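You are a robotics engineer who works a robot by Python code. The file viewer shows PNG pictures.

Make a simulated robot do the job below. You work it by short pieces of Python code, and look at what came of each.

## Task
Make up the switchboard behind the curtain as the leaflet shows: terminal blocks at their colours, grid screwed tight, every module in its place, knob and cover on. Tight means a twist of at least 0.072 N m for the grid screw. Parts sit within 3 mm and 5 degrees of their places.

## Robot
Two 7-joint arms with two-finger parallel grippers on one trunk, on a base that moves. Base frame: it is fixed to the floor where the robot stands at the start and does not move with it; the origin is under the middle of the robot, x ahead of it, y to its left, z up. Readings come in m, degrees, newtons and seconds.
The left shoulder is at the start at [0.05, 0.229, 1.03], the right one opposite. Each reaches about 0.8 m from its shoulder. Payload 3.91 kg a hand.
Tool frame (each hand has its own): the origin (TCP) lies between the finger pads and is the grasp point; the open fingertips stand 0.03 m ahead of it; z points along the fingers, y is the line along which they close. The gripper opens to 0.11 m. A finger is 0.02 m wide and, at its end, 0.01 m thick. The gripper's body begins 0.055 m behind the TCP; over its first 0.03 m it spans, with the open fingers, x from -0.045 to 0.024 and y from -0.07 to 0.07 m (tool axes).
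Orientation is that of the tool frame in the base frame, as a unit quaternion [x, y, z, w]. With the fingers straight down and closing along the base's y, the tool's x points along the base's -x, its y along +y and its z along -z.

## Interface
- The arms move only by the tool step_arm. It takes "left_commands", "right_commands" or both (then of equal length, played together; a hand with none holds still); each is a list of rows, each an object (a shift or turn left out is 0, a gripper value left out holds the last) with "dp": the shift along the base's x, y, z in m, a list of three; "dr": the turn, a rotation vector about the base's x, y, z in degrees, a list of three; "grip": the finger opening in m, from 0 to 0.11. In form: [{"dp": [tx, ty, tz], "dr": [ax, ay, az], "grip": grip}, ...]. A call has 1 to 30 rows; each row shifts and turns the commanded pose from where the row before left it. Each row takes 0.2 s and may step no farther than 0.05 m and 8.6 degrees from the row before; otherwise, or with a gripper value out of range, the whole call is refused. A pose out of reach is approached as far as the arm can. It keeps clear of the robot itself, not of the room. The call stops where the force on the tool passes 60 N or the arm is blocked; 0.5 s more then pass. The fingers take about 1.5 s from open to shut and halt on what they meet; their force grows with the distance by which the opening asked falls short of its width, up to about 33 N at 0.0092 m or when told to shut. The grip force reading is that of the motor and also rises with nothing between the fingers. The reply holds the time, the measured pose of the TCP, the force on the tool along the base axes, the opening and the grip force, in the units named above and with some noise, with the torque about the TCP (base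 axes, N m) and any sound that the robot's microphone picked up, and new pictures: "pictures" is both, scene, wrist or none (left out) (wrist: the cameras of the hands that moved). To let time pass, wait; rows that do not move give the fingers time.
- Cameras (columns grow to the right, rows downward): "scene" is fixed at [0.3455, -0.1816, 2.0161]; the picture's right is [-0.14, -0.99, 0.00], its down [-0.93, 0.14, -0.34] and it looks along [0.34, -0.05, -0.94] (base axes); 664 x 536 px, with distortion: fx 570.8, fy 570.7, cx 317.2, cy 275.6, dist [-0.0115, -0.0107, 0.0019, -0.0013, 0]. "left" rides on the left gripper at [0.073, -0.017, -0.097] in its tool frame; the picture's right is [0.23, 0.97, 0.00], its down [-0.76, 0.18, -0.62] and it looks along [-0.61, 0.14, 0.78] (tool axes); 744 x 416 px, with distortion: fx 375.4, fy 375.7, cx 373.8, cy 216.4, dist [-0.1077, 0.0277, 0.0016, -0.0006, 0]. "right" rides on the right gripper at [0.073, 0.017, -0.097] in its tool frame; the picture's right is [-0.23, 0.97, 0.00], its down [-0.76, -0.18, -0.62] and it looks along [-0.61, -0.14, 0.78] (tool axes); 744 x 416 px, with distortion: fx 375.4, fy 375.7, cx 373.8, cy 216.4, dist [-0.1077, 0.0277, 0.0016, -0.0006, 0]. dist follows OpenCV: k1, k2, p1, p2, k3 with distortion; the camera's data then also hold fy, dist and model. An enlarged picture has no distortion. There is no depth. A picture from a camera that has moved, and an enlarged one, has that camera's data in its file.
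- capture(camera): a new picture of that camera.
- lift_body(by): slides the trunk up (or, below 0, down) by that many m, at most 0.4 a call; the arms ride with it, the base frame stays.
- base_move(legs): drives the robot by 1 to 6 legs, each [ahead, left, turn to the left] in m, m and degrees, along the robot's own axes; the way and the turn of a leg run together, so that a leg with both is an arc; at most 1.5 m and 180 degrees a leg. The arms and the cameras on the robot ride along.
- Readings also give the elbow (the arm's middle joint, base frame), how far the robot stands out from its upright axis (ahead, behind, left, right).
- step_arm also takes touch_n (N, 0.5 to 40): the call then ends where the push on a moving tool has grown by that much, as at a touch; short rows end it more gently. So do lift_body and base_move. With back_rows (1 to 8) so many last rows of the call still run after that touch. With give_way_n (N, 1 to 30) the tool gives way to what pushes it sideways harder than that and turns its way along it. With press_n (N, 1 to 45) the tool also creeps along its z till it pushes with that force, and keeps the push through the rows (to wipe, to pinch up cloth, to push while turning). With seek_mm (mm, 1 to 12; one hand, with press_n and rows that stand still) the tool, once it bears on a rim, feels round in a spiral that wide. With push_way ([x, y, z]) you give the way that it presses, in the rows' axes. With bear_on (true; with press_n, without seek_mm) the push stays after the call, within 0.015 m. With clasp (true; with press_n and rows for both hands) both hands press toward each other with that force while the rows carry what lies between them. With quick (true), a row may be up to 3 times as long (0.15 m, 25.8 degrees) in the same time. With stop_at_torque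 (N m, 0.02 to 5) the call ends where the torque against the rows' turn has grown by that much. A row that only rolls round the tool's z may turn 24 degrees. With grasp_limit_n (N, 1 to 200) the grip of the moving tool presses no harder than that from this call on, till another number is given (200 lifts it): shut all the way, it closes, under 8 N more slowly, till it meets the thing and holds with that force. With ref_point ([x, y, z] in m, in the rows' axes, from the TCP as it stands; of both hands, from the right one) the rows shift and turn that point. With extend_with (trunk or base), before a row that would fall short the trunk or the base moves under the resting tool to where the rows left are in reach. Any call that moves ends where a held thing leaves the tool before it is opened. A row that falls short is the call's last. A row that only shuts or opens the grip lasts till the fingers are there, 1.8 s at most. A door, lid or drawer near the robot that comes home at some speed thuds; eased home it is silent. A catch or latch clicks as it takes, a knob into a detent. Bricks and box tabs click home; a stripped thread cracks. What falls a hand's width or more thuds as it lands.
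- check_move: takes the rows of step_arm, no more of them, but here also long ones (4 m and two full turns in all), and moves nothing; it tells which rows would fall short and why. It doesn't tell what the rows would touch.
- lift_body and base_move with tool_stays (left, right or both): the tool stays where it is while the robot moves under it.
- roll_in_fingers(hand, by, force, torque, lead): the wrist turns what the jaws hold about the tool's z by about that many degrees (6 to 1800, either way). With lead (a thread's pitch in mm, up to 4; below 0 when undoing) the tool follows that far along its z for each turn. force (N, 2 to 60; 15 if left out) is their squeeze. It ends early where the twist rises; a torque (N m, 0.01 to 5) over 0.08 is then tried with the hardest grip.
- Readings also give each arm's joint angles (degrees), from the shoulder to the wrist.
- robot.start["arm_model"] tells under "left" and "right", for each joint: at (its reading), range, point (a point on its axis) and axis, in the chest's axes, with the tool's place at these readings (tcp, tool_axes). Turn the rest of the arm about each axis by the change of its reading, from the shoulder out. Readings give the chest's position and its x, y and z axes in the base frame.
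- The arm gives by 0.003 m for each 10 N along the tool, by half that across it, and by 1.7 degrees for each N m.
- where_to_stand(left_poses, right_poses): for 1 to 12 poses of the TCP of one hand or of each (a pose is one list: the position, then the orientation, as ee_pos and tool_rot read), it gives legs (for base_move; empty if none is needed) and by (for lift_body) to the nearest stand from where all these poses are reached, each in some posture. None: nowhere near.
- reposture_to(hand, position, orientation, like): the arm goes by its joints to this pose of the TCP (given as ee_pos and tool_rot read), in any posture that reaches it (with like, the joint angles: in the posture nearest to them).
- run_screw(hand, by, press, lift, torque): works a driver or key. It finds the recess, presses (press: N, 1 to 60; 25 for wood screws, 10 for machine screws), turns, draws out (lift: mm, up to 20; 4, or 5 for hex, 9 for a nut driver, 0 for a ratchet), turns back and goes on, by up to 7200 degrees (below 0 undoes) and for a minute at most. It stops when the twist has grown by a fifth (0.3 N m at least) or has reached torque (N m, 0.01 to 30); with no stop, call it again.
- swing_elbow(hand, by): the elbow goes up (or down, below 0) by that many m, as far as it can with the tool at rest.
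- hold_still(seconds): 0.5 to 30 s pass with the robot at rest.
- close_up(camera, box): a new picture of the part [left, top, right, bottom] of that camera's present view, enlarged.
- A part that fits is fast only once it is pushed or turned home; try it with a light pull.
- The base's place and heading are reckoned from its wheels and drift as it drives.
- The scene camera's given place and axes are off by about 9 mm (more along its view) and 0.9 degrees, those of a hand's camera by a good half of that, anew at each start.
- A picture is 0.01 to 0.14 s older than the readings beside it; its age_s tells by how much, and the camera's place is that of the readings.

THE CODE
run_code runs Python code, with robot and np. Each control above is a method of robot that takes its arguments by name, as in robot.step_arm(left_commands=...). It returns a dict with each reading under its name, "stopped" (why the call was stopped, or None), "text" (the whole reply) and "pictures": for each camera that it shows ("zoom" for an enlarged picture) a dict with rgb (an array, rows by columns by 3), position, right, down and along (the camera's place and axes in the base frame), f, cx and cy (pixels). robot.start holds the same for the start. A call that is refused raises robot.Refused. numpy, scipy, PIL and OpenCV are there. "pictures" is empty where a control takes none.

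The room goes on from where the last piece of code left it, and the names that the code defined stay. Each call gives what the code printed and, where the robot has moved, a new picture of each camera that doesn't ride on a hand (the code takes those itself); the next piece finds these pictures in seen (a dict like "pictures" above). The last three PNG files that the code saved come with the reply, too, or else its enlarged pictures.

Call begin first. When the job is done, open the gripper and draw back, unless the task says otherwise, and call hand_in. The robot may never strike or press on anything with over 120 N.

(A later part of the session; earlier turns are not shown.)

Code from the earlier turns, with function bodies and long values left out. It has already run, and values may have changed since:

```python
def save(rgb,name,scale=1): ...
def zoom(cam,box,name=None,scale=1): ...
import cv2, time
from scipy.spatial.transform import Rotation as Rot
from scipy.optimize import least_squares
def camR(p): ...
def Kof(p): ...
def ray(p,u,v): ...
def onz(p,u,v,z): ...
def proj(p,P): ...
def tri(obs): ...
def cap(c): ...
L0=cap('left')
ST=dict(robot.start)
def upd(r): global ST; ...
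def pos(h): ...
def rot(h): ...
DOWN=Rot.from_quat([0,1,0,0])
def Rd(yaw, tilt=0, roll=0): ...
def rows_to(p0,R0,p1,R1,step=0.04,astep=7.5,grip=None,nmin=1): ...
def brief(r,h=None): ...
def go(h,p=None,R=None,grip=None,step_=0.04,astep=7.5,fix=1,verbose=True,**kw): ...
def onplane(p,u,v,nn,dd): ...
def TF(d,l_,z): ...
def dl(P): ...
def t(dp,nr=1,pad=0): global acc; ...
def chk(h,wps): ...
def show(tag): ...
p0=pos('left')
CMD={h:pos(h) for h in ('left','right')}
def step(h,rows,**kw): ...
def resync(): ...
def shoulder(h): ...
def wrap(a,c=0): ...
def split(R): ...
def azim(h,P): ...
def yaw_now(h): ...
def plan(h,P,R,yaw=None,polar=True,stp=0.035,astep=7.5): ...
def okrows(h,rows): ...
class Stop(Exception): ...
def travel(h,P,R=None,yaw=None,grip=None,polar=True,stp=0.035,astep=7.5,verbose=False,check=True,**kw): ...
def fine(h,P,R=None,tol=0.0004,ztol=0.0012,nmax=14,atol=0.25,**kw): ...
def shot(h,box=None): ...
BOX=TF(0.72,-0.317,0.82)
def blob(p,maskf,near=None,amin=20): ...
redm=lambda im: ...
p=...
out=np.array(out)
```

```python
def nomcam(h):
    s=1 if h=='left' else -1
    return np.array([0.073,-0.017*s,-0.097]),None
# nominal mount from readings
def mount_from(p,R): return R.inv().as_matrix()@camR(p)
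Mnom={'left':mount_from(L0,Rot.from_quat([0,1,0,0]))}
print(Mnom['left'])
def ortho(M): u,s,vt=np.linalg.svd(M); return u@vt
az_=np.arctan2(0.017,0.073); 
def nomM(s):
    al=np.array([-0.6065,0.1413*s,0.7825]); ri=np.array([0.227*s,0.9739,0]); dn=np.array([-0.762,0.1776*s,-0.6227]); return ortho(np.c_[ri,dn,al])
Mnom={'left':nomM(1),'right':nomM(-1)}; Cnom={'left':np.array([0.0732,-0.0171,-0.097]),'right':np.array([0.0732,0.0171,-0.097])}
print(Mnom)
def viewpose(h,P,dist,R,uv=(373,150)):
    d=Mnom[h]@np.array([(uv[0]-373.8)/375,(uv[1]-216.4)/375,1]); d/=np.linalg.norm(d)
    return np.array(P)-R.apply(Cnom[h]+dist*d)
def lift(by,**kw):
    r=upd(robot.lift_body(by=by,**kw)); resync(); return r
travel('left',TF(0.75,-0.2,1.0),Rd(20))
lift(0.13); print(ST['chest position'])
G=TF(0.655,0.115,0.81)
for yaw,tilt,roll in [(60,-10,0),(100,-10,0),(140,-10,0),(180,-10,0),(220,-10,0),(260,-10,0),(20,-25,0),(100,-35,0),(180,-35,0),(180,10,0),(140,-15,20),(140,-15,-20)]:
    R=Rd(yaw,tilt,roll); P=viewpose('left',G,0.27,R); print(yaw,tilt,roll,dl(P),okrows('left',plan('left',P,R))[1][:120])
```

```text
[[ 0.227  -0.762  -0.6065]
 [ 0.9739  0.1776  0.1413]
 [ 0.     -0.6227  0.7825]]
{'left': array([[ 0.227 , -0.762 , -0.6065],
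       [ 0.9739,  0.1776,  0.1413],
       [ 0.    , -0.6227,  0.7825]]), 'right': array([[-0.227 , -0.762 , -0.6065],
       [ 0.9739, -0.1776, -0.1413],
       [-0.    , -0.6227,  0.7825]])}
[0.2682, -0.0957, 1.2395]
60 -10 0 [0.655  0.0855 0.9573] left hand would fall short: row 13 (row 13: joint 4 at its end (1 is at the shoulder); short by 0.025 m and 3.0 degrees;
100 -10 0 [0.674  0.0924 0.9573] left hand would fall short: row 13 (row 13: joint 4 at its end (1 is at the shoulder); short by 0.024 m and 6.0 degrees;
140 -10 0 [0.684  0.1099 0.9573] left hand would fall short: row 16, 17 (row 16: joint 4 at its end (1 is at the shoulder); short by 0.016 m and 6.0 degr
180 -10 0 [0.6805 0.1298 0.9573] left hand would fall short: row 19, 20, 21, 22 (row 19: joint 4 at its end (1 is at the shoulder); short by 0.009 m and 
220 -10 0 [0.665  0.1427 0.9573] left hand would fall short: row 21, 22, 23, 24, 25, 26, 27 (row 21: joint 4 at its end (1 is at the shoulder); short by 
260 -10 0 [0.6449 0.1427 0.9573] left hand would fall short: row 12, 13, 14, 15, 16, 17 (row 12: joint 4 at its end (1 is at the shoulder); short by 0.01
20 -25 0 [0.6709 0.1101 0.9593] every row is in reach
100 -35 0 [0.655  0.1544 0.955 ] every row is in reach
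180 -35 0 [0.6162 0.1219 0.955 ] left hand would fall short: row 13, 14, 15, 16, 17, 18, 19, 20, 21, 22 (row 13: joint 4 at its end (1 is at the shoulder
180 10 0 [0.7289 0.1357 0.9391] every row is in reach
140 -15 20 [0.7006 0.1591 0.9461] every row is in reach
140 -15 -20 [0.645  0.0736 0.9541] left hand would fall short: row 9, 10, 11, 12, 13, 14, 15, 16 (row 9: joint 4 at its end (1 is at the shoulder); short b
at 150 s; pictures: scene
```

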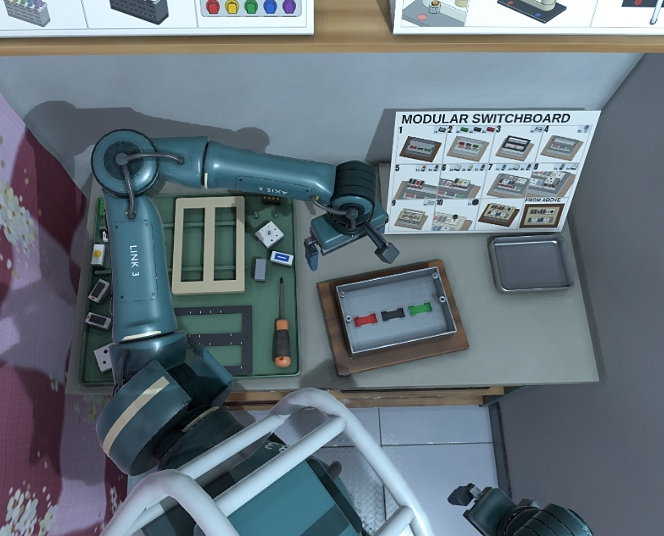

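```python
print(dl(ST['left_elbow']))
lift(-0.06)
VIEWS=[]
def grab(h='left'):
    step(h,[{'dp':[0,0,0.0005]},{'dp':[0,0,-0.0005]},{},{}])
    return shot(h)
G=TF(0.68,0.1,0.81); M1=TF(0.85,0.25,0.83); M2=TF(0.88,0.0,0.83)
todo=[(M2,0.26,-10,-15,0),(M2,0.26,50,-15,0),(M2,0.26,110,-15,0),(M2,0.26,170,-15,0),(M2,0.26,230,-15,0),(M2,0.22,170,10,0),(M2,0.26,110,-40,0),(M2,0.26,110,-15,22),(M2,0.26,110,-15,-22),
      (M1,0.28,20,-15,0),(M1,0.28,80,-15,0),(M1,0.28,140,-15,0),(M1,0.28,200,-15,0),(M1,0.28,260,-15,0),(M1,0.24,200,10,0),(G,0.30,180,15,0),(G,0.3,150,10,15),(G,0.3,220,15,-10)]
for P,dist,yaw,tilt,roll in todo:
    R=Rd(yaw,tilt,roll); Q=viewpose('left',P,dist,R)
    try: travel('left',Q,R,yaw=yaw)
    except Stop as e: print(yaw,tilt,roll,str(e)[:150]); continue
    VIEWS.append(grab()); print(len(VIEWS)-1,yaw,tilt,roll,dl(pos('left')),dl(ST['left_elbow']),ST['left_joint angles'])
def sheet(ps,cols=3,s=0.66):
    ims=[cv2.resize(np.asarray(p['rgb'] if isinstance(p,dict) else p),None,fx=s,fy=s,interpolation=cv2.INTER_AREA) for p in ps]
    while len(ims)%cols: ims.append(ims[0]*0)
    return np.vstack([np.hstack(ims[i:i+cols]) for i in range(0,len(ims),cols)])
save(sheet(VIEWS[:9]),'a.png'); save(sheet(VIEWS[9:]),'b.png')
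```

```text
[0.7618 0.1001 1.3523]
0 -10 -15 0 [ 0.8657 -0.0113  0.9695] [0.7399 0.2297 1.2017] [115.7, 80.1, -124.1, 93.7, -73.9, 89.7, -126.5]
1 50 -15 0 [ 0.8803 -0.0154  0.9698] [0.7175 0.2575 1.1845] [113.8, 87.6, -119.0, 96.9, -75.6, 79.7, -70.5]
2 110 -15 0 [ 0.8939 -0.006   0.9713] [0.6967 0.2789 1.1709] [110.0, 94.5, -113.2, 106.7, -91.3, 72.0, -4.8]
3 170 -15 0 [0.8925 0.0101 0.9703] [0.7018 0.2798 1.1728] [104.9, 93.1, -109.1, 112.9, -105.7, 79.3, 64.0]
4 230 -15 0 [0.8768 0.0167 0.9701] [0.7281 0.2486 1.1834] [100.2, 85.3, -105.5, 109.2, -102.9, 93.9, 126.8]
5 170 10 0 [0.9238 0.004  0.9216] [0.7494 0.2091 1.176 ] [91.2, 77.1, -104.5, 80.7, -80.3, 84.1, 44.4]
6 110 -40 0 [0.8669 0.048  0.9622] [0.5878 0.3495 1.1465] [99.6, 118.9, -108.5, 117.0, -82.7, 45.5, -25.3]
7 110 -15 22 [0.9389 0.0172 0.9564] [0.728  0.2501 1.1804] [96.0, 85.5, -106.7, 75.6, -59.8, 77.3, -30.4]
8 110 -15 -22 [ 0.8472 -0.0299  0.9659] [0.7014 0.2727 1.1773] [93.9, 92.1, -103.4, 128.4, -121.9, 76.2, 21.5]
9 20 -15 0 [0.8385 0.2327 0.9907] [0.5987 0.3488 1.1724] [90.3, 116.2, -90.2, 92.8, -78.6, 99.7, -130.2]
10 80 -15 0 [0.8614 0.2324 0.9905] [0.5752 0.3581 1.1717] [88.3, 121.0, -88.4, 93.8, -74.4, 86.4, -75.0]
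11 140 -15 0 [0.8684 0.251  0.9902] [0.5442 0.3669 1.1879] [84.8, 127.3, -88.2, 102.5, -83.8, 72.6, -12.9]
12 200 -15 0 [0.8571 0.2686 0.9903] [0.5417 0.3658 1.2097] [79.1, 127.7, -86.6, 109.8, -98.4, 74.7, 57.0]
13 260 -15 0 [0.8359 0.2673 0.9911] [0.5672 0.3587 1.2129] [75.2, 122.6, -82.9, 108.4, -97.4, 89.5, 119.1]
14 200 10 0 [0.8945 0.2822 0.9379] [0.6344 0.3301 1.1872] [84.0, 109.0, -98.0, 74.6, -78.2, 85.3, 36.4]
15 180 15 0 [0.7814 0.1287 0.9546] [0.618  0.3395 1.1934] [78.4, 112.3, -89.0, 114.5, -77.9, 88.5, 53.6]
16 150 10 15 [0.7846 0.1128 0.9552] [0.6117 0.342  1.1888] [84.1, 113.1, -94.1, 113.0, -73.8, 84.2, 18.6]
17 220 15 -10 [0.7599 0.1709 0.9562] [0.5761 0.3546 1.2156] [75.2, 120.7, -90.1, 114.7, -74.1, 86.0, 85.3]
at 205 s; pictures: scene, a.png, b.png
```

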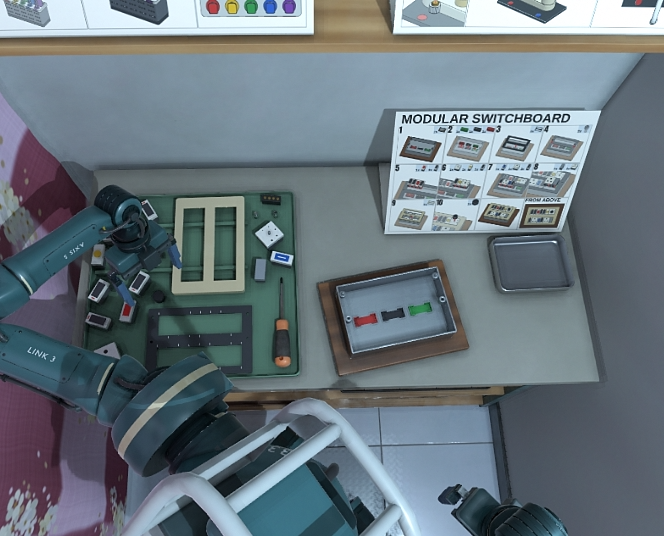

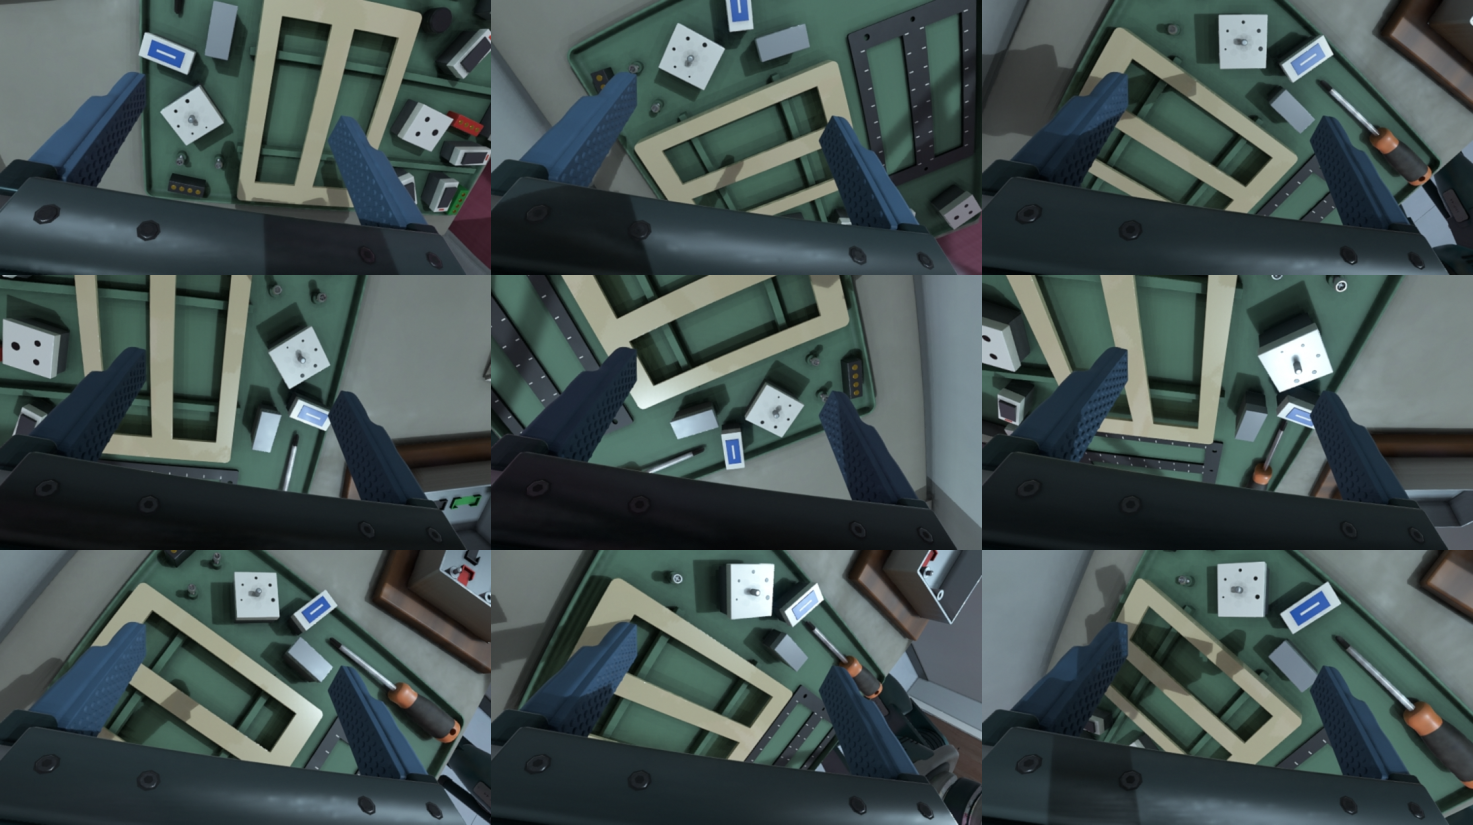

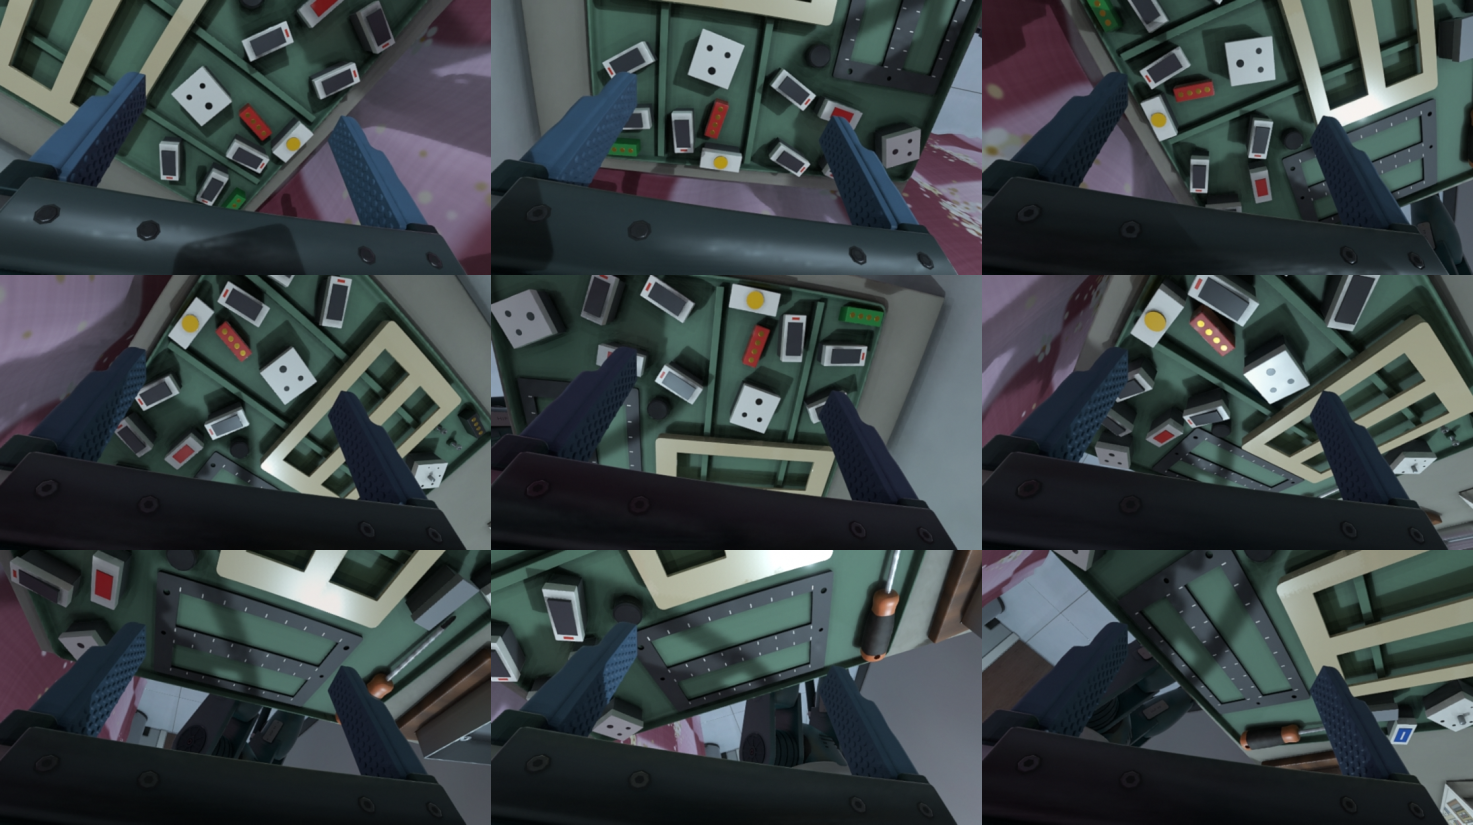

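```python
HE={'left':np.zeros(6),'right':np.zeros(6)}   # correction in camera axes: shift (m), rotvec (rad)
def corr(p,he=None):
    if p.get('corr'): return p
    he=HE[p['hand']] if he is None else he
    Rc=ortho(camR(p)); q=dict(p); q['position']=np.array(p['position'])+Rc@he[:3]
    Rn=Rc@Rot.from_rotvec(he[3:]).as_matrix(); q['right'],q['down'],q['along']=Rn[:,0],Rn[:,1],Rn[:,2]; q['corr']=True
    return q
# gripper mask (open fingers) from the variance over views
stack=np.array([v['rgb'] for v in VIEWS]).astype(float)
GM={}
m=np.zeros((416,744),np.uint8)
cv2.fillPoly(m,[np.array([[0,240],[40,238],[135,142],[165,138],[192,104],[226,106],[226,165],[160,282],[545,335],[493,212],[515,171],[540,174],[565,220],[586,228],[650,335],[668,340],[744,415],[0,415]])],1); GM['left']=m
def rect(p,c,half,res,z=None,ang=0,mask=False):
    # top view: picture up = heading ang, picture right = to the right of it
    hx,hy=(half,half) if np.isscalar(half) else half
    a=np.radians(ang); up=np.array([np.cos(a),np.sin(a),0]); ri=np.array([np.sin(a),-np.cos(a),0])
    nx,ny=int(round(hx/res)),int(round(hy/res))
    U,V=np.meshgrid(np.arange(-nx,nx+1)*res,np.arange(-ny,ny+1)*res)
    c=np.array([c[0],c[1],c[2] if z is None else z]); P=c+U[...,None]*ri-V[...,None]*up
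    uv=proj(p,P.reshape(-1,3)); dep=(P.reshape(-1,3)-p['position'])@np.array(p['along'])
    Q=(P.reshape(-1,3)-p['position'])@camR(p); bad=(dep<0.01)|(np.hypot(Q[:,0],Q[:,1])>1.6*dep); uv[bad]=-99
    uv=uv.reshape(U.shape+(2,)).astype(np.float32)
    im=cv2.remap(np.asarray(p['rgb']),uv[...,0],uv[...,1],cv2.INTER_CUBIC)
    if mask:
        ok=cv2.remap(1-GM[p['hand']],uv[...,0],uv[...,1],cv2.INTER_NEAREST); return im,ok
    return im
V=VIEWS
print(tri([(V[9],291,135),(V[10],333,106),(V[12],423,142),(V[13],395,182)]))
print(tri([(V[9],443,218),(V[10],348,245),(V[12],288,73),(V[13],400,36)]))
C0=TF(0.79,0.13,0.83)
save(np.hstack([rect(V[1],C0,0.27,0.0008,ang=-7),rect(V[13],C0,0.27,0.0008,ang=-7)]),'a.png')
```

```text
(array([0.8978, 0.1073, 0.8071]), [0.0194, 0.0116, 0.0056, 0.0072])
(array([0.8881, 0.2238, 0.833 ]), [0.0027, 0.0009, 0.0023, 0.0017])
at 205 s; pictures: a.png
```

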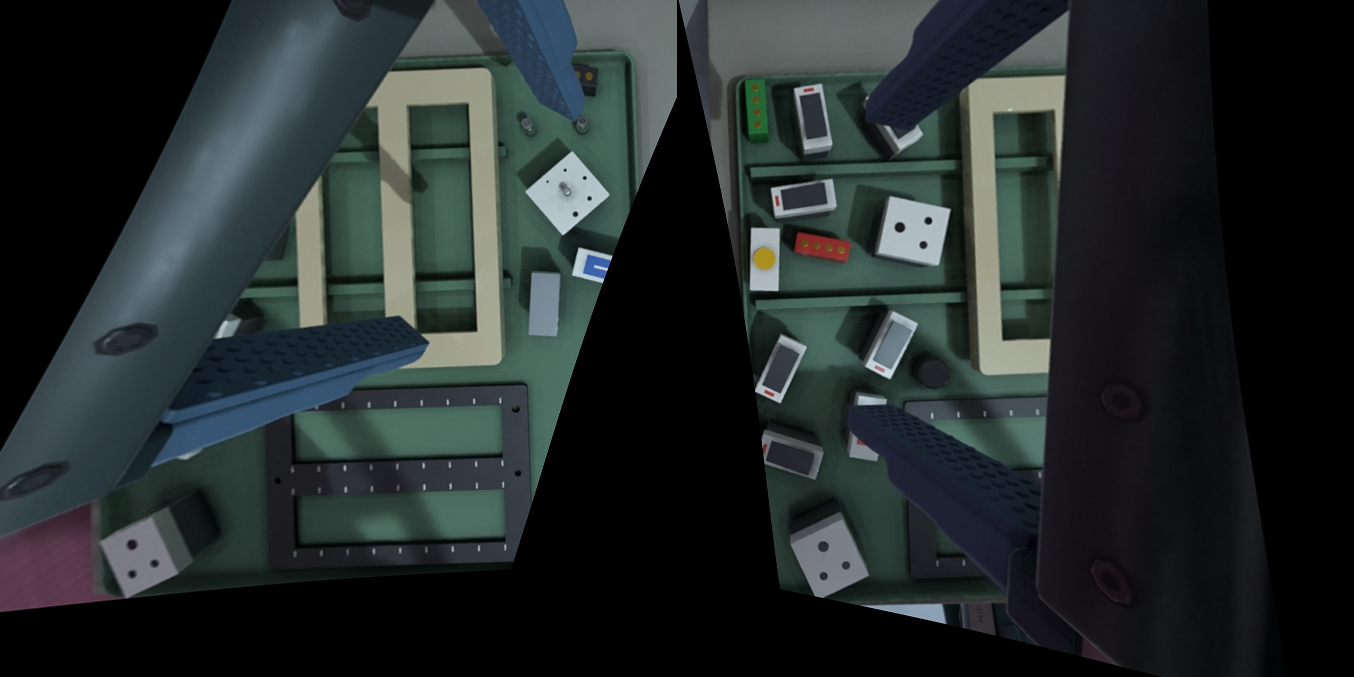

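```python
def r2w(c,half,res,ang,u,v,z=None):
    hx,hy=(half,half) if np.isscalar(half) else half
    a=np.radians(ang); up=np.array([np.cos(a),np.sin(a),0]); ri=np.array([np.sin(a),-np.cos(a),0])
    P=np.array(c,float)+(u-round(hx/res))*res*ri-(v-round(hy/res))*res*up
    if z is not None: P[2]=z
    return P
def gray(im): return cv2.cvtColor(im,cv2.COLOR_RGB2GRAY).astype(np.float32)
def match(pr,p,X,rad,srch,res=0.0003,inner=0,thr=0.8,chan=None):
    T,okT=rect(pr,X,rad,res,mask=True); I,ok=rect(p,X,rad+srch,res,mask=True)
    k=T.shape[0]//2; yy,xx=np.mgrid[-k:k+1,-k:k+1]; rr=np.hypot(xx,yy)*res; M=((rr<=rad)&(rr>=inner)).astype(np.float32)
    g=(lambda x:x[...,chan].astype(np.float32)) if chan is not None else gray
    C=cv2.matchTemplate(g(I),g(T),cv2.TM_CCOEFF_NORMED,mask=M); C[~np.isfinite(C)]=-1
    good=cv2.matchTemplate(ok.astype(np.float32),M,cv2.TM_CCORR)>M.sum()-0.5; C[~good]=-1
    j,i=np.unravel_index(C.argmax(),C.shape)
    if C[j,i]<thr or min(i,j)<1 or i>=C.shape[1]-1 or j>=C.shape[0]-1 or C[j-1:j+2,i-1:i+2].min()<0: return None
    di=0.5*(C[j,i-1]-C[j,i+1])/(C[j,i-1]-2*C[j,i]+C[j,i+1]); dj=0.5*(C[j-1,i]-C[j+1,i])/(C[j-1,i]-2*C[j,i]+C[j+1,i])
    Y=r2w(X,rad+srch,res,0,i+di+k,j+dj+k); return proj(p,Y)[0]
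def feat(vi,u,v,z):
    P=r2w(C0,0.27,0.0008,-7,u,v); return onz(V[vi],*proj(V[vi],P)[0],z)
FE=[(1,feat(1,567,193,0.833),0.018,0.009),(0,onz(V[0],254,80,0.833),0.0105,0),(13,feat(13,236,231,0.833),0.018,0),(13,feat(13,87,258,0.835),0.0105,0),(13,feat(13,153,558,0.833),0.018,0)]
def observe(FE,views,srch,thr=0.8):
    obs=[]
    for fi,(vi,X,rad,inner) in enumerate(FE):
        pr=corr(views[vi])
        for k,p in enumerate(views):
            uv=match(pr,corr(p),X,rad,srch,inner=inner,thr=thr)
            if uv is not None: obs.append((fi,k,uv))
    return obs
def BA(h,FE,views,obs,sp=0.0006,sr=0.0005,spx=0.25):
    nf,nv=len(FE),len(views)
    byv={k:[(fi,uv) for fi,kk,uv in obs if kk==k] for k in range(nv)}
    def res(x):
        he=x[:6]; X=x[6:6+3*nf].reshape(-1,3); D=x[6+3*nf:].reshape(-1,6); out=[]
        for k in range(nv):
            if byv[k]:
                p=corr(views[k],he+D[k]); out.append(((proj(p,X[[f for f,_ in byv[k]]])-np.array([uv for _,uv in byv[k]]))/spx).ravel())
        out+= [(D[:,:3]/sp).ravel(),(D[:,3:]/sr).ravel(),he[:3]/0.006,he[3:]/0.01,((X-np.array([f[1] for f in FE]))/0.02).ravel()]
        return np.concatenate(out)
    x0=np.r_[HE[h],np.array([f[1] for f in FE]).ravel(),np.zeros(6*nv)]
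    s=least_squares(res,x0,loss='soft_l1',f_scale=2.0,x_scale=0.001)
    cov=np.linalg.inv(s.jac.T@s.jac); r=s.fun[:2*len(obs)]*spx
    D=s.x[6+3*nf:].reshape(-1,6)
    print('he mm',s.x[:3]*1000,'deg',np.degrees(s.x[3:6]),'sd',np.sqrt(np.diag(cov))[:6]*np.r_[[1000]*3,[57.3]*3],'rms px',r.std().round(3),'med',np.median(abs(r)).round(3),'n',len(obs))
    print('view sd mm',D[:,:3].std(0)*1000,'deg',np.degrees(D[:,3:].std(0)))
    return s.x[:6],s.x[6:6+3*nf].reshape(-1,3),D
obs=observe(FE,V,0.014,0.75); print([(f,k) for f,k,_ in obs])
he,X,D=BA('left',FE,V,obs); print(X)
```

```text
[(0, 0), (0, 1), (0, 2), (0, 3), (0, 4), (0, 5), (0, 6), (0, 7), (0, 8), (1, 0), (1, 2), (1, 3), (1, 4), (1, 6), (1, 8), (1, 17), (2, 0), (2, 3), (2, 9), (2, 10), (2, 11), (2, 12), (2, 13), (2, 14), (3, 9), (3, 10), (3, 11), (3, 12), (3, 13), (4, 1), (4, 10), (4, 13), (4, 16)]
he mm [ 0.5112 -2.8936  5.235 ] deg [-0.3147  0.174  -0.1263] sd [0.4562 0.8869 0.7402 0.1737 0.0887 0.0782] rms px 0.121 med 0.066 n 33
view sd mm [0.7145 0.5735 0.2988] deg [0.0052 0.0066 0.0068]
[[ 0.8909 -0.1619  0.8342]
 [ 0.8289 -0.1824  0.8352]
 [ 0.8947  0.1053  0.8348]
 [ 0.8873  0.2215  0.8339]
 [ 0.6528  0.1987  0.8352]]
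at 205 s; pictures: none, as the robot has not moved
```

```python
HE['left']=he
# height of the grid by photo-consistency
def zscan(pa,pb,Xf,zs,half,res=0.0004,ang=0):
    out=[]
    for z in zs:
        X=Xf(z); A,oa=rect(pa,X,half,res,mask=True,ang=ang); B,ob=rect(pb,X,half,res,mask=True,ang=ang); m=(oa>0)&(ob>0)
        f=lambda I:(gray(I)-cv2.GaussianBlur(gray(I),(0,0),4))[m]
        out.append(np.corrcoef(f(A),f(B))[0,1])
    return zs[int(np.argmax(out))],max(out)
zs=np.arange(0.79,0.83,0.0005)
for a_,b_ in [(1,16),(16,17),(11,16),(1,15)]:
    print(zscan(corr(V[a_]),corr(V[b_]),lambda z:TF(0.665,0.10,z),zs,0.05))
Gc=TF(0.665,0.10,0.805)
im=rect(corr(V[16]),Gc,(0.13,0.1),0.0003,ang=-7); save(im,'a.png')
```

```text
(np.float64(0.8074999999999981), np.float64(0.7473287585680016))
(np.float64(0.8054999999999983), np.float64(0.7900639871191878))
(np.float64(0.8064999999999982), np.float64(0.6624297542311275))
(np.float64(0.8059999999999983), np.float64(0.8493904857890622))
at 205 s; pictures: a.png
```

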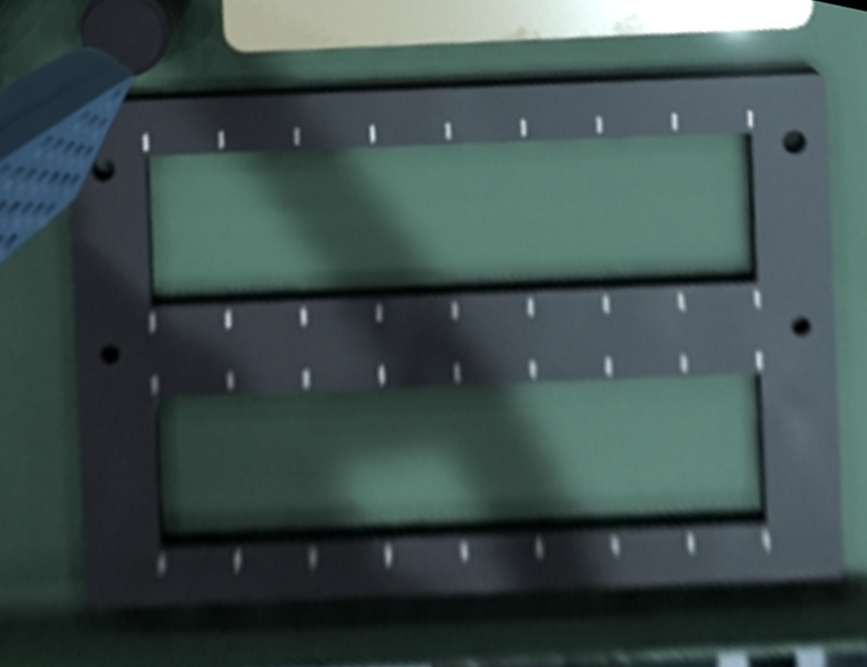

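```python
def gfe(u,v): P=r2w(Gc,(0.13,0.1),0.0003,-7,u,v); return onz(corr(V[16]),*proj(corr(V[16]),P)[0],0.806)
FE2=[(f[0],x,f[2],f[3]) for f,x in zip(FE,X)]
# re-anchor to the reference view's own pixel
FE2=[(f[0],onz(corr(V[f[0]]),*[uv for fi,k,uv in obs if fi==i and k==f[0]][0],0.8348),f[2],f[3]) for i,f in enumerate(FE)]
for (a_,b_) in [((146,141),(750,119)),((152,322),(757,297)),((155,384),(759,360)),((162,563),(766,539))]:
    for t in np.linspace(0,1,9)[::2]:
        FE2.append((16,gfe(*(np.array(a_)*(1-t)+np.array(b_)*t)),0.0035,0))
def feat2(vi,u,v,z):
    P=r2w(C0,0.27,0.0008,-7,u,v); return onz(corr(V[vi]),*proj(V[vi],P)[0],z)
for u,v in [(132,90),(100,201),(202,369),(92,393)]: FE2.append((13,feat2(13,u,v,0.8348),0.004,0))
for u,v in [(222,227),(251,220),(246,245)]: FE2.append((13,feat2(13,u,v,0.8348),0.005,0))
obs2=observe(FE2,V,0.004,0.8); 
he,X2,D=BA('left',FE2,V,obs2); HE['left']=he
cnt=np.bincount([o[0] for o in obs2],minlength=len(FE2)); print(np.c_[X2,cnt])
print(np.bincount([o[1] for o in obs2]))
```

```text
he mm [ 0.9615 -2.5029  5.0537] deg [-0.2676  0.0969 -0.0679] sd [0.2413 0.3753 0.5657 0.0335 0.0382 0.0571] rms px 0.093 med 0.05 n 219
view sd mm [0.7506 0.5642 0.4749] deg [0.0127 0.0139 0.0204]
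[[ 0.8907 -0.1619  0.8346  9.    ]
 [ 0.8287 -0.1822  0.8355  6.    ]
 [ 0.8947  0.1053  0.8351  8.    ]
 [ 0.8875  0.2215  0.8346  4.    ]
 [ 0.6532  0.199   0.8355  3.    ]
 [ 0.7414  0.0968  0.807   7.    ]
 [ 0.7373  0.052   0.807   8.    ]
 [ 0.7335  0.0071  0.807   9.    ]
 [ 0.7295 -0.0378  0.807   8.    ]
 [ 0.7253 -0.0827  0.807  10.    ]
 [ 0.6878  0.1016  0.8073  7.    ]
 [ 0.684   0.0567  0.8071  8.    ]
 [ 0.6802  0.0118  0.8072  8.    ]
 [ 0.6763 -0.0332  0.8072  8.    ]
 [ 0.6726 -0.0781  0.8071  7.    ]
 [ 0.6694  0.103   0.8073  7.    ]
 [ 0.6655  0.0582  0.8071  7.    ]
 [ 0.6615  0.0133  0.807   7.    ]
 [ 0.6576 -0.0315  0.8071  8.    ]
 [ 0.6536 -0.0764  0.807   7.    ]
 [ 0.6163  0.1076  0.8074  6.    ]
 [ 0.6122  0.0628  0.8073  5.    ]
 [ 0.608   0.018   0.807   4.    ]
 [ 0.6042 -0.0269  0.8072  7.    ]
 [ 0.6006 -0.0718  0.8071  5.    ]
 [ 1.012   0.1717  0.8351  2.    ]
 [ 0.9299  0.2064  0.8354  7.    ]
 [ 0.7924  0.1442  0.8352  7.    ]
 [ 0.7844  0.2301  0.8357  5.    ]
 [ 0.899   0.1156  0.8351  8.    ]
 [ 0.9017  0.0927  0.835   8.    ]
 [ 0.8831  0.0989  0.835   9.    ]]
[ 8 20  5  5  9 14  3 11  3  8 16 20  8 12 14 20 22 21]
at 205 s; pictures: none, as the robot has not moved
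```

```python
travel('left',TF(0.78,-0.1,1.0),Rd(150),yaw=150)
lift(-0.06); print(ST['chest position'])
BV=[]
for dist,yaw,tilt,roll in [(0.27,183,-15,0),(0.27,138,-15,0),(0.27,93,-20,0),(0.27,48,-15,0),(0.27,3,-20,0),(0.27,-42,-15,0),(0.27,-87,-15,0),(0.26,3,10,0),(0.26,93,10,0)]:
    R=Rd(yaw,tilt,roll); Q=viewpose('left',BOX+[0,0,0.01],dist,R,uv=(373,130))
    try: travel('left',Q,R,yaw=yaw)
    except Stop as e: print(yaw,tilt,roll,str(e)[:150]); continue
    BV.append(grab()); print(len(BV)-1,yaw,tilt,roll,dl(pos('left')),ST['left_joint angles'])
save(sheet(BV),'a.png')
```

```text
[0.2692, -0.0949, 1.1184]
0 183 -15 0 [ 0.7201 -0.3068  0.9799] [95.1, 31.2, -88.4, 98.7, -97.7, 101.5, 121.5]
1 138 -15 0 [ 0.7269 -0.3098  0.9799] [94.2, 37.9, -86.9, 104.2, -100.1, 91.2, 76.6]
2 93 -20 0 [ 0.7269 -0.3032  0.9801] [90.5, 47.1, -83.3, 108.9, -96.6, 78.7, 27.9]
3 48 -15 0 [ 0.7262 -0.3237  0.9801] [89.3, 40.0, -81.6, 93.9, -83.5, 84.4, -25.5]
4 3 -20 0 [ 0.7344 -0.3244  0.9808] [86.7, 34.4, -78.0, 79.2, -74.8, 95.5, -77.8]
5 -42 -15 0 [ 0.7152 -0.3248  0.9815] [91.5, 27.3, -84.6, 77.3, -76.5, 103.3, -117.2]
6 -87 -15 0 [ 0.7104 -0.3184  0.9797] [97.4, 24.0, -93.6, 79.5, -78.0, 104.6, -158.3]
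7 3 10 0 [ 0.6628 -0.3349  0.9575] [101.1, 23.4, -99.0, 97.2, -88.3, 90.6, -51.6]
8 93 10 0 [ 0.7374 -0.3747  0.9572] [97.6, 15.6, -99.1, 62.8, -78.3, 97.0, 11.9]
at 236 s; pictures: scene, a.png
```

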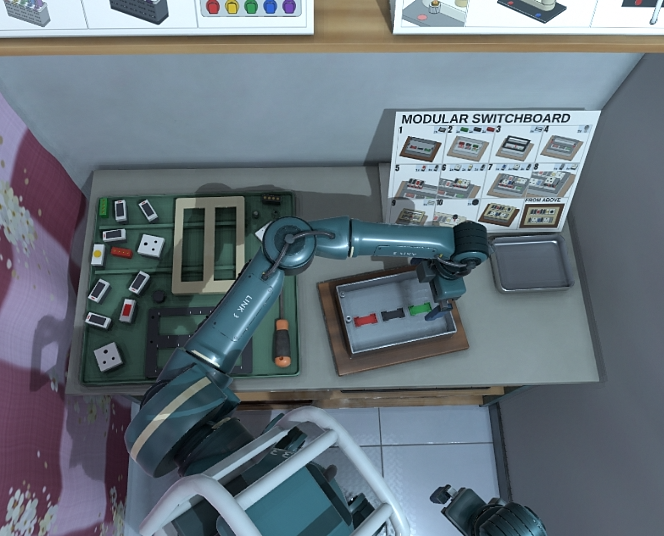

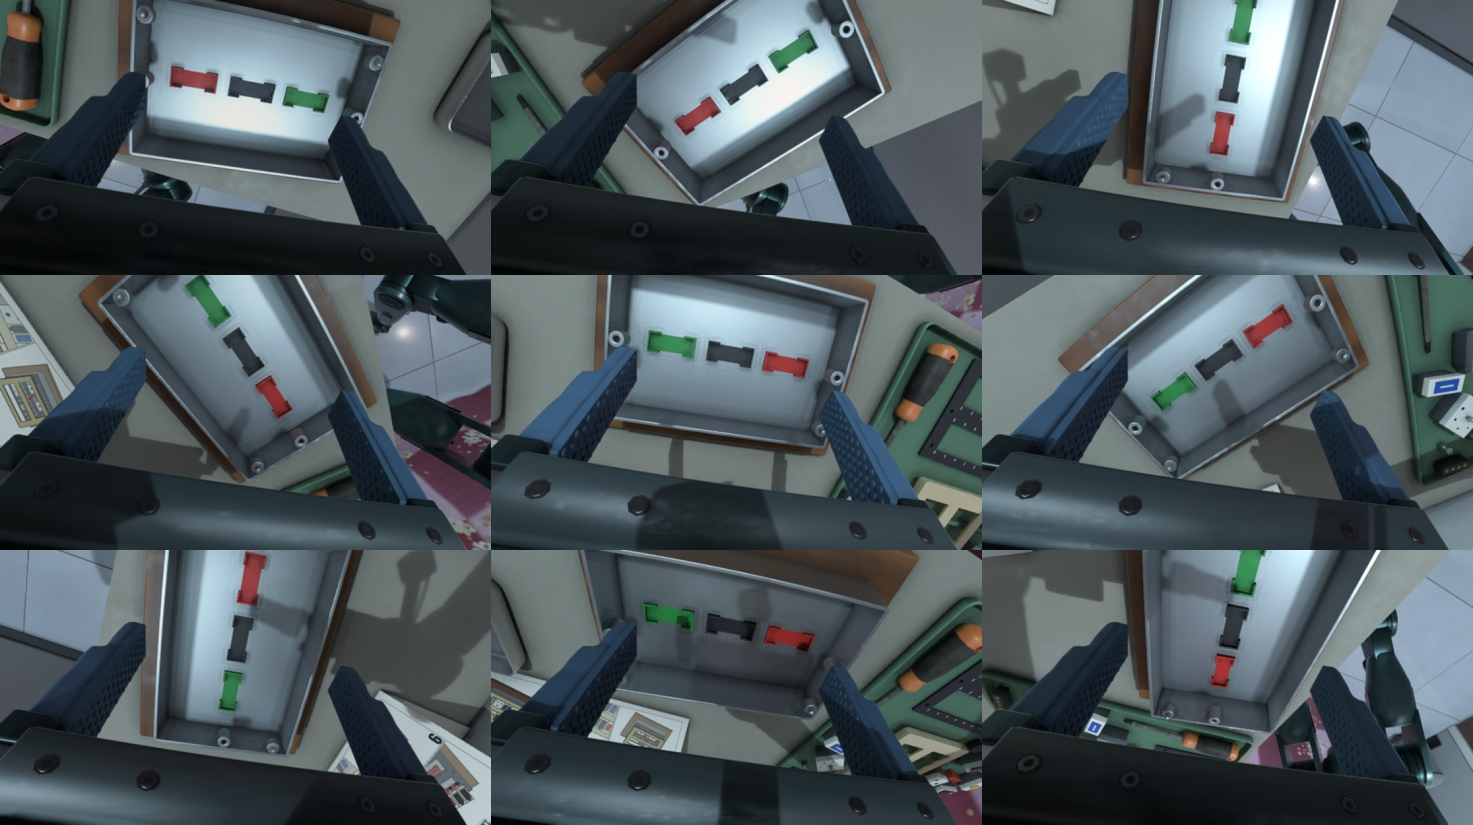

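```python
B=[corr(p) for p in BV]
def sh(k,u,v): return (B[k],(u-491*(k%3))/0.66,(v-275*(k//3))/0.66)
bl,e=tri([sh(1,661,153),sh(2,1216,183),sh(3,301,441),sh(4,836,378),sh(5,1317,302)]); print(bl,e)
br,e=tri([sh(1,846,30),sh(4,616,339),sh(5,1136,428),sh(6,224,741)]); print(br,e)
pl,e=tri([sh(0,143,15),sh(2,1163,177),sh(3,257,467),sh(5,1343,356),sh(7,811,711)]); print(pl,e)
pr,e=tri([sh(0,376,63),sh(3,121,297),sh(5,1171,467),sh(6,273,748)]); print(pr,e)
sr,e=tri([sh(0,194,78),sh(1,697,116),sh(2,1222,133),sh(3,273,397),sh(4,785,365),sh(5,1267,325),sh(6,252,578)]); print(sr,e)
sg,e=tri([sh(0,305,99),sh(1,794,52),sh(3,208,302),sh(4,671,345),sh(5,1174,391),sh(6,230,690)]); print(sg,e)
print(np.linalg.norm(bl-br),np.degrees(np.arctan2(*(bl-br)[[1,0]]))-90)
R=Rd(3,-20); travel('left',viewpose('left',(sr+sg)/2,0.21,R,uv=(373,130)),R,yaw=3); grab()
z1=shot('left',[250,60,498,199]); save(z1['rgb'],'a.png',1.5)
R=Rd(3,10); travel('left',viewpose('left',(sr+sg)/2,0.22,R,uv=(373,130)),R,yaw=3); grab()
z2=shot('left',[300,90,424,160]); save(z2['rgb'],'b.png',1.5); print({k:v for k,v in z2.items() if k!='rgb'})
```

```text
[ 0.6632 -0.3063  0.8627] [0.0014, 0.0016, 0.0007, 0.0007, 0.0002]
[ 0.6809 -0.5105  0.8654] [0.0008, 0.0009, 0.0008, 0.0008]
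[ 0.7177 -0.3033  0.8671] [0.0006, 0.0007, 0.0011, 0.0001, 0.0009]
[ 0.7361 -0.5071  0.8653] [0.0004, 0.0015, 0.0014, 0.0006]
[ 0.6672 -0.3467  0.8166] [0.0012, 0.0014, 0.0011, 0.0006, 0.0001, 0.0005, 0.0019]
[ 0.6777 -0.4709  0.8196] [0.0005, 0.0018, 0.0004, 0.0006, 0.0011, 0.0012]
0.20502020952635647 4.951369619233546
{'position': array([ 0.5459, -0.4363,  0.9934]), 'right': array([-0.2753,  0.9606, -0.0382]), 'down': array([0.6283, 0.2099, 0.7491]), 'along': array([ 0.7276,  0.1822, -0.6614]), 'f': 2169.7, 'cx': 441.3, 'cy': 743.3, 'age_s': 0.09, 'tcp': array([ 0.6357, -0.4149,  0.9122]), 'hand': 'left', 'gap': 0.1098}
at 243 s; pictures: scene, a.png, b.png
```

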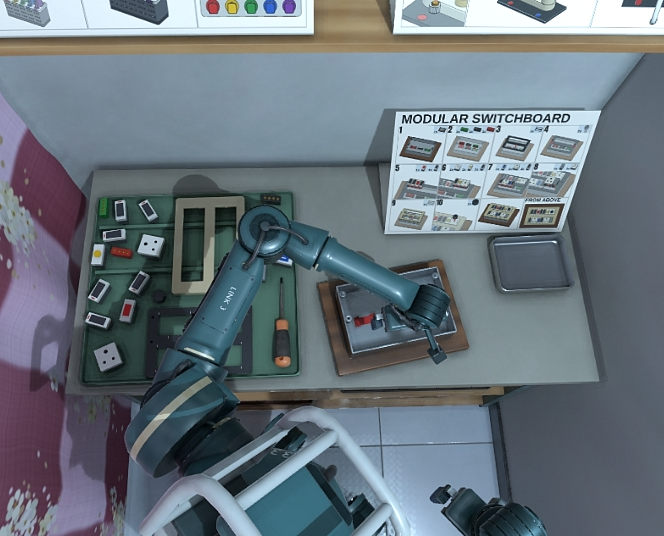

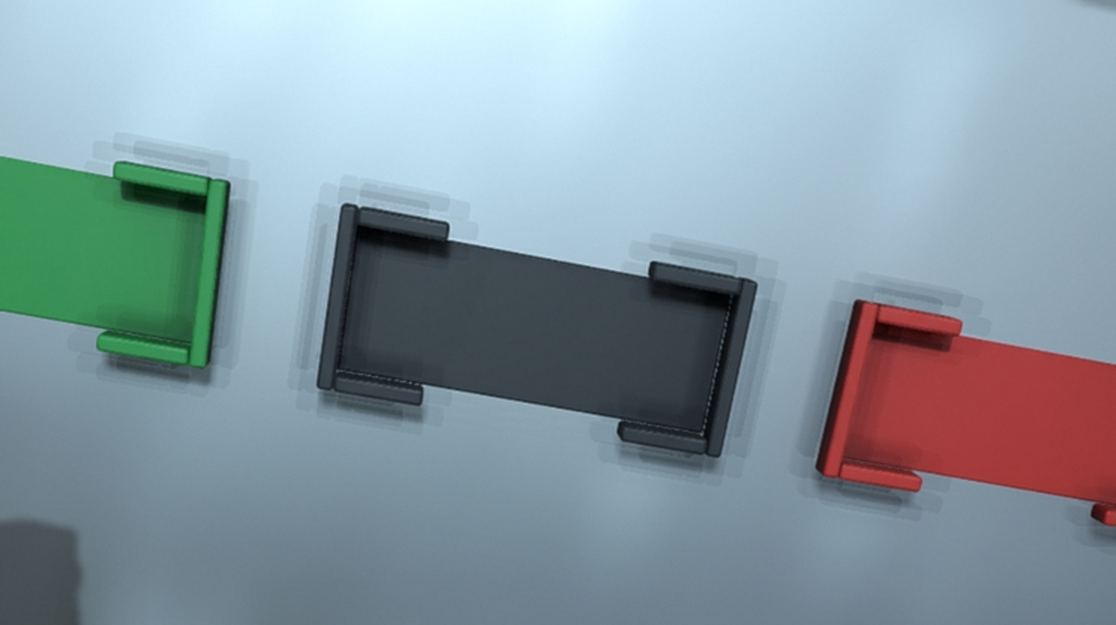

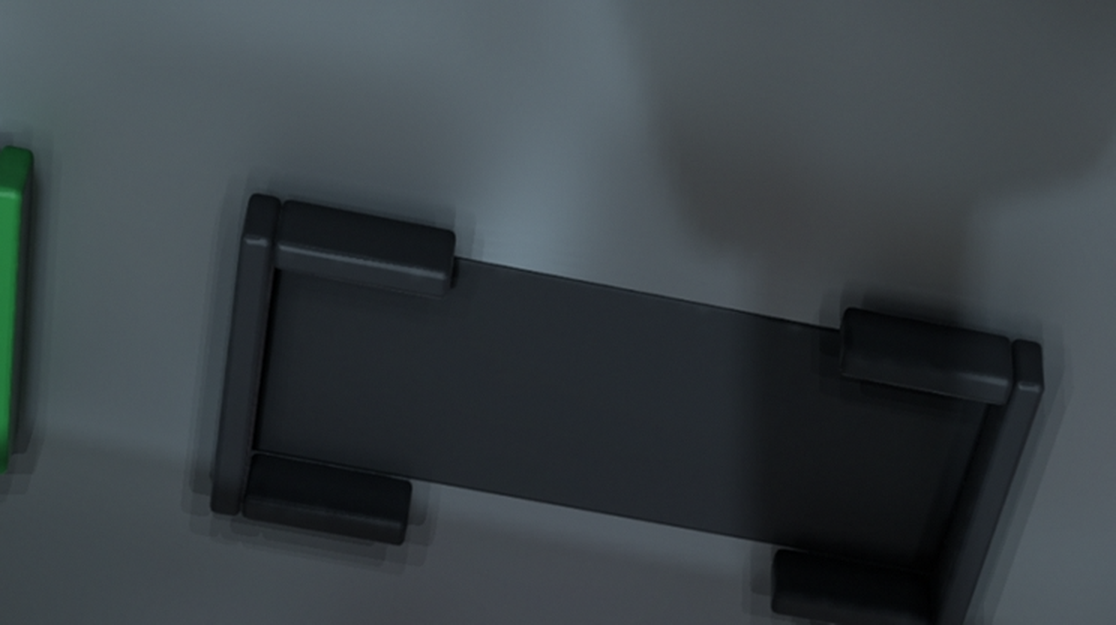

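```python
BA0=4.95
cc=(bl+br)/2
save(np.vstack([np.hstack([rect(B[k],[cc[0],cc[1],0.864],(0.125,0.085),0.0004,ang=BA0) for k in ks]) for ks in [(0,4),(1,5)]]),'a.png')
Z1,Z2=corr(z1),corr(z2)
sc=(sr+sg)/2
ims=[]
for z in (0.815,0.821):
    ims.append(np.hstack([np.clip(rect(p,[sc[0],sc[1],z],(0.03,0.016),0.0001,ang=BA0).astype(float)*g,0,255) for p,g in ((Z1,1),(Z2,2.5))]))
save(np.vstack(ims),'b.png'); print(sc,cc)
```

```text
[ 0.6725 -0.4088  0.8181] [ 0.672  -0.4084  0.864 ]
at 243 s; pictures: a.png, b.png
```

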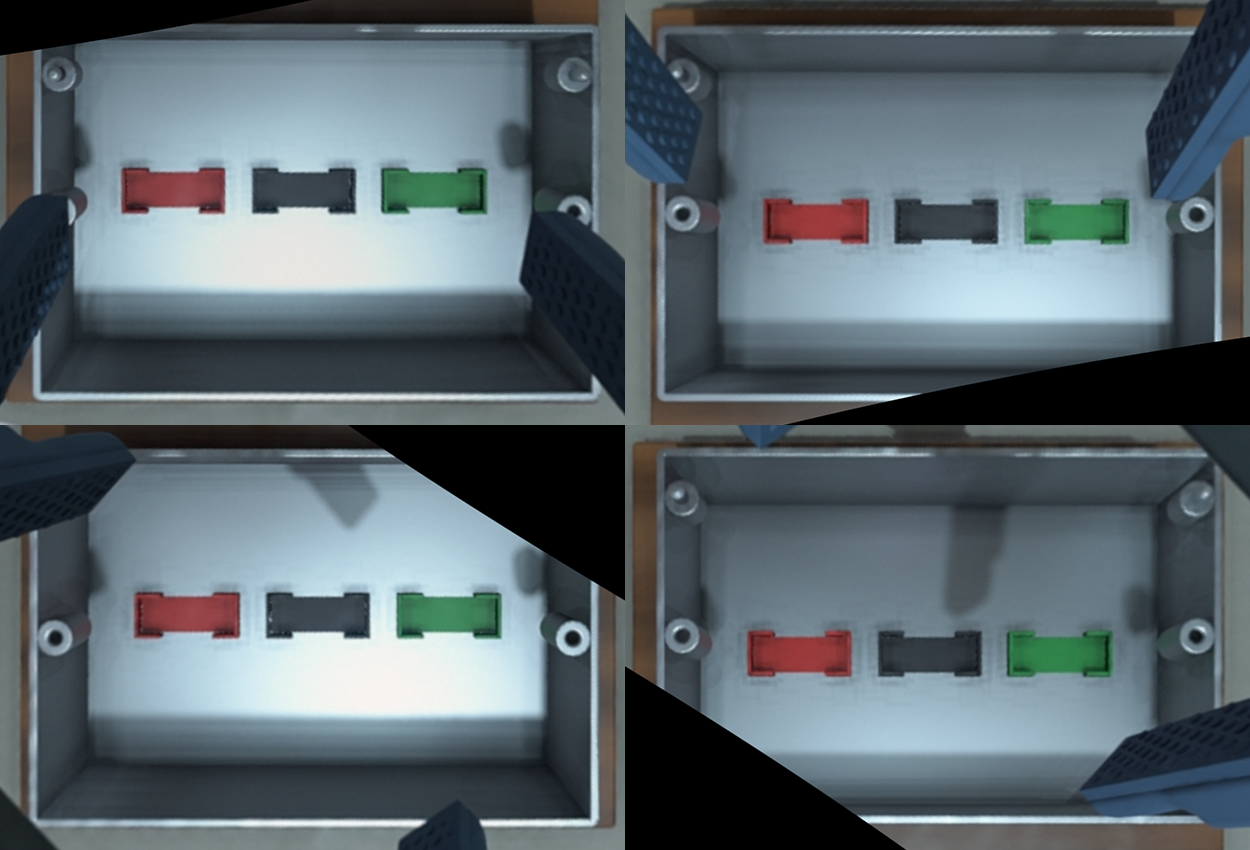

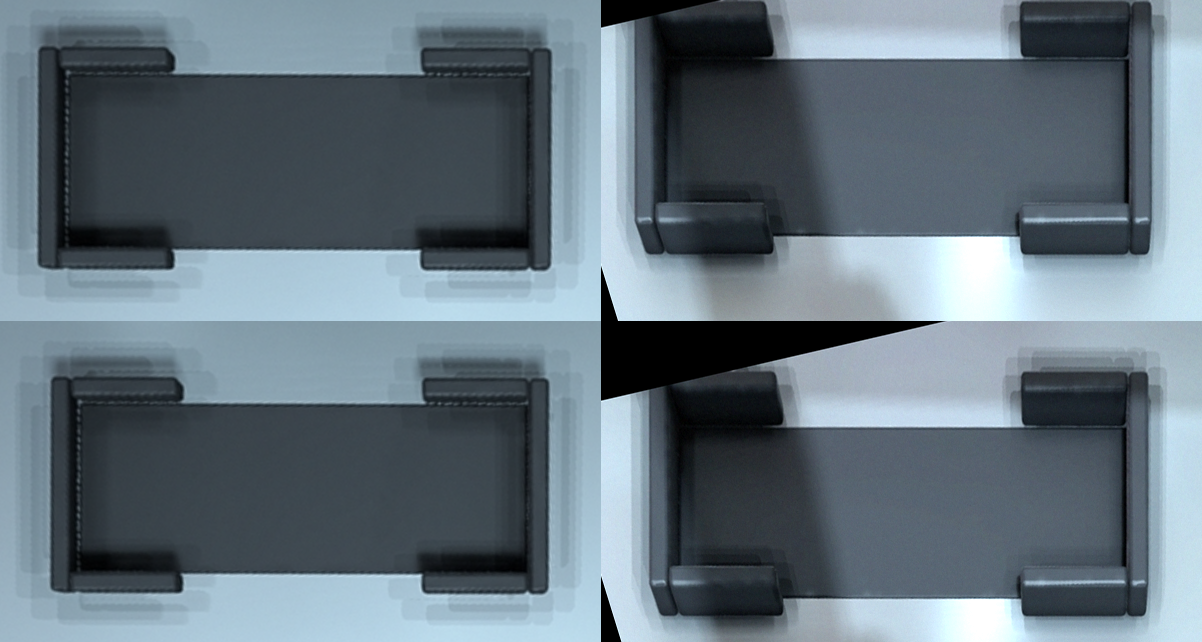

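```python
cb=[cc[0],cc[1],0.864]
def bfe(u,v): return r2w(cb,(0.125,0.085),0.0004,BA0,u,v)
ALL=V+BV; o=len(V)
FE3=[(f[0],f[1],f[2],f[3]) for f in FE2]
FB=[(o+1,bfe(55,637-425),0.0055,0),(o+1,bfe(572,638-425),0.0055,0),(o+0,bfe(36,397),0.005,0),(o+0,bfe(594,397),0.005,0),(o+5,bfe(661-625,452-425),0.005,0),(o+5,bfe(1217-625,452-425),0.005,0),(o+0,bfe(595,29),0.005,0)]
FB=FB[:6]
obsB=[]
for fi,(vi,X_,rad,inner) in enumerate(FB):
    for k,p in enumerate(BV):
        uv=match(corr(ALL[vi]),corr(p),X_,rad,0.003,thr=0.75)
        if uv is not None: obsB.append((fi+len(FE3),k+o,uv))
print([(f-len(FE3),k-o) for f,k,_ in obsB])
he,X3,D=BA('left',FE3+FB,ALL,obs2+obsB); print(X3[-6:]); HE['left']=he
bl,br=X3[-6],X3[-5]; print((bl+br)/2,np.linalg.norm(bl-br),np.degrees(np.arctan2(*(bl-br)[[1,0]]))-90); print(X3[-4:].mean(0))
VC=[corr(p,he+D[k]) for k,p in enumerate(ALL)]
def mosaic(ps,c,half,res,ang):
    best=None
    for p in ps:
        im,ok=rect(p,c,half,res,ang=ang,mask=True)
        hx,hy=half; nx,ny=round(hx/res),round(hy/res); U,W=np.meshgrid(np.arange(2*nx+1),np.arange(2*ny+1))
        a=np.radians(ang); Px=c[0]+(U-nx)*res*np.sin(a)-(W-ny)*res*np.cos(a); Py=c[1]-(U-nx)*res*np.cos(a)-(W-ny)*res*np.sin(a)
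        sc_=np.hypot(Px-p['position'][0],Py-p['position'][1])/(p['position'][2]-c[2])+10*(cv2.erode(ok,np.ones((9,9)))==0)
        if best is None: best,out=sc_,im.copy()
        else: m=sc_<best; out[m]=im[m]; best=np.minimum(best,sc_)
    return out
MC=TF(0.79,0.135,0.835); MH=(0.26,0.24); MR=0.0005
im=mosaic(VC[:o],MC,MH,MR,-7); save(im,'a.png')
```

```text
[(0, 1), (0, 2), (0, 3), (0, 4), (0, 5), (0, 8), (1, 1), (1, 5), (1, 6), (2, 2), (2, 4), (3, 1), (4, 2), (4, 4), (4, 5), (4, 8)]
he mm [ 0.9492 -2.28    4.8927] deg [-0.2638  0.0927 -0.0628] sd [0.2132 0.3418 0.5513 0.0331 0.0378 0.0567] rms px 0.092 med 0.05 n 235
view sd mm [0.6436 0.5168 0.4199] deg [0.0106 0.0115 0.0167]
[[ 0.6635 -0.3073  0.8656]
 [ 0.6807 -0.5116  0.8647]
 [ 0.5901 -0.3057  0.8675]
 [ 0.6076 -0.5264  0.8639]
 [ 0.7353 -0.293   0.8659]
 [ 0.7554 -0.5136  0.864 ]]
[ 0.6721 -0.4095  0.8652] 0.20509535170656495 4.792249670291582
[ 0.6721 -0.4097  0.8653]
at 243 s; pictures: a.png
```

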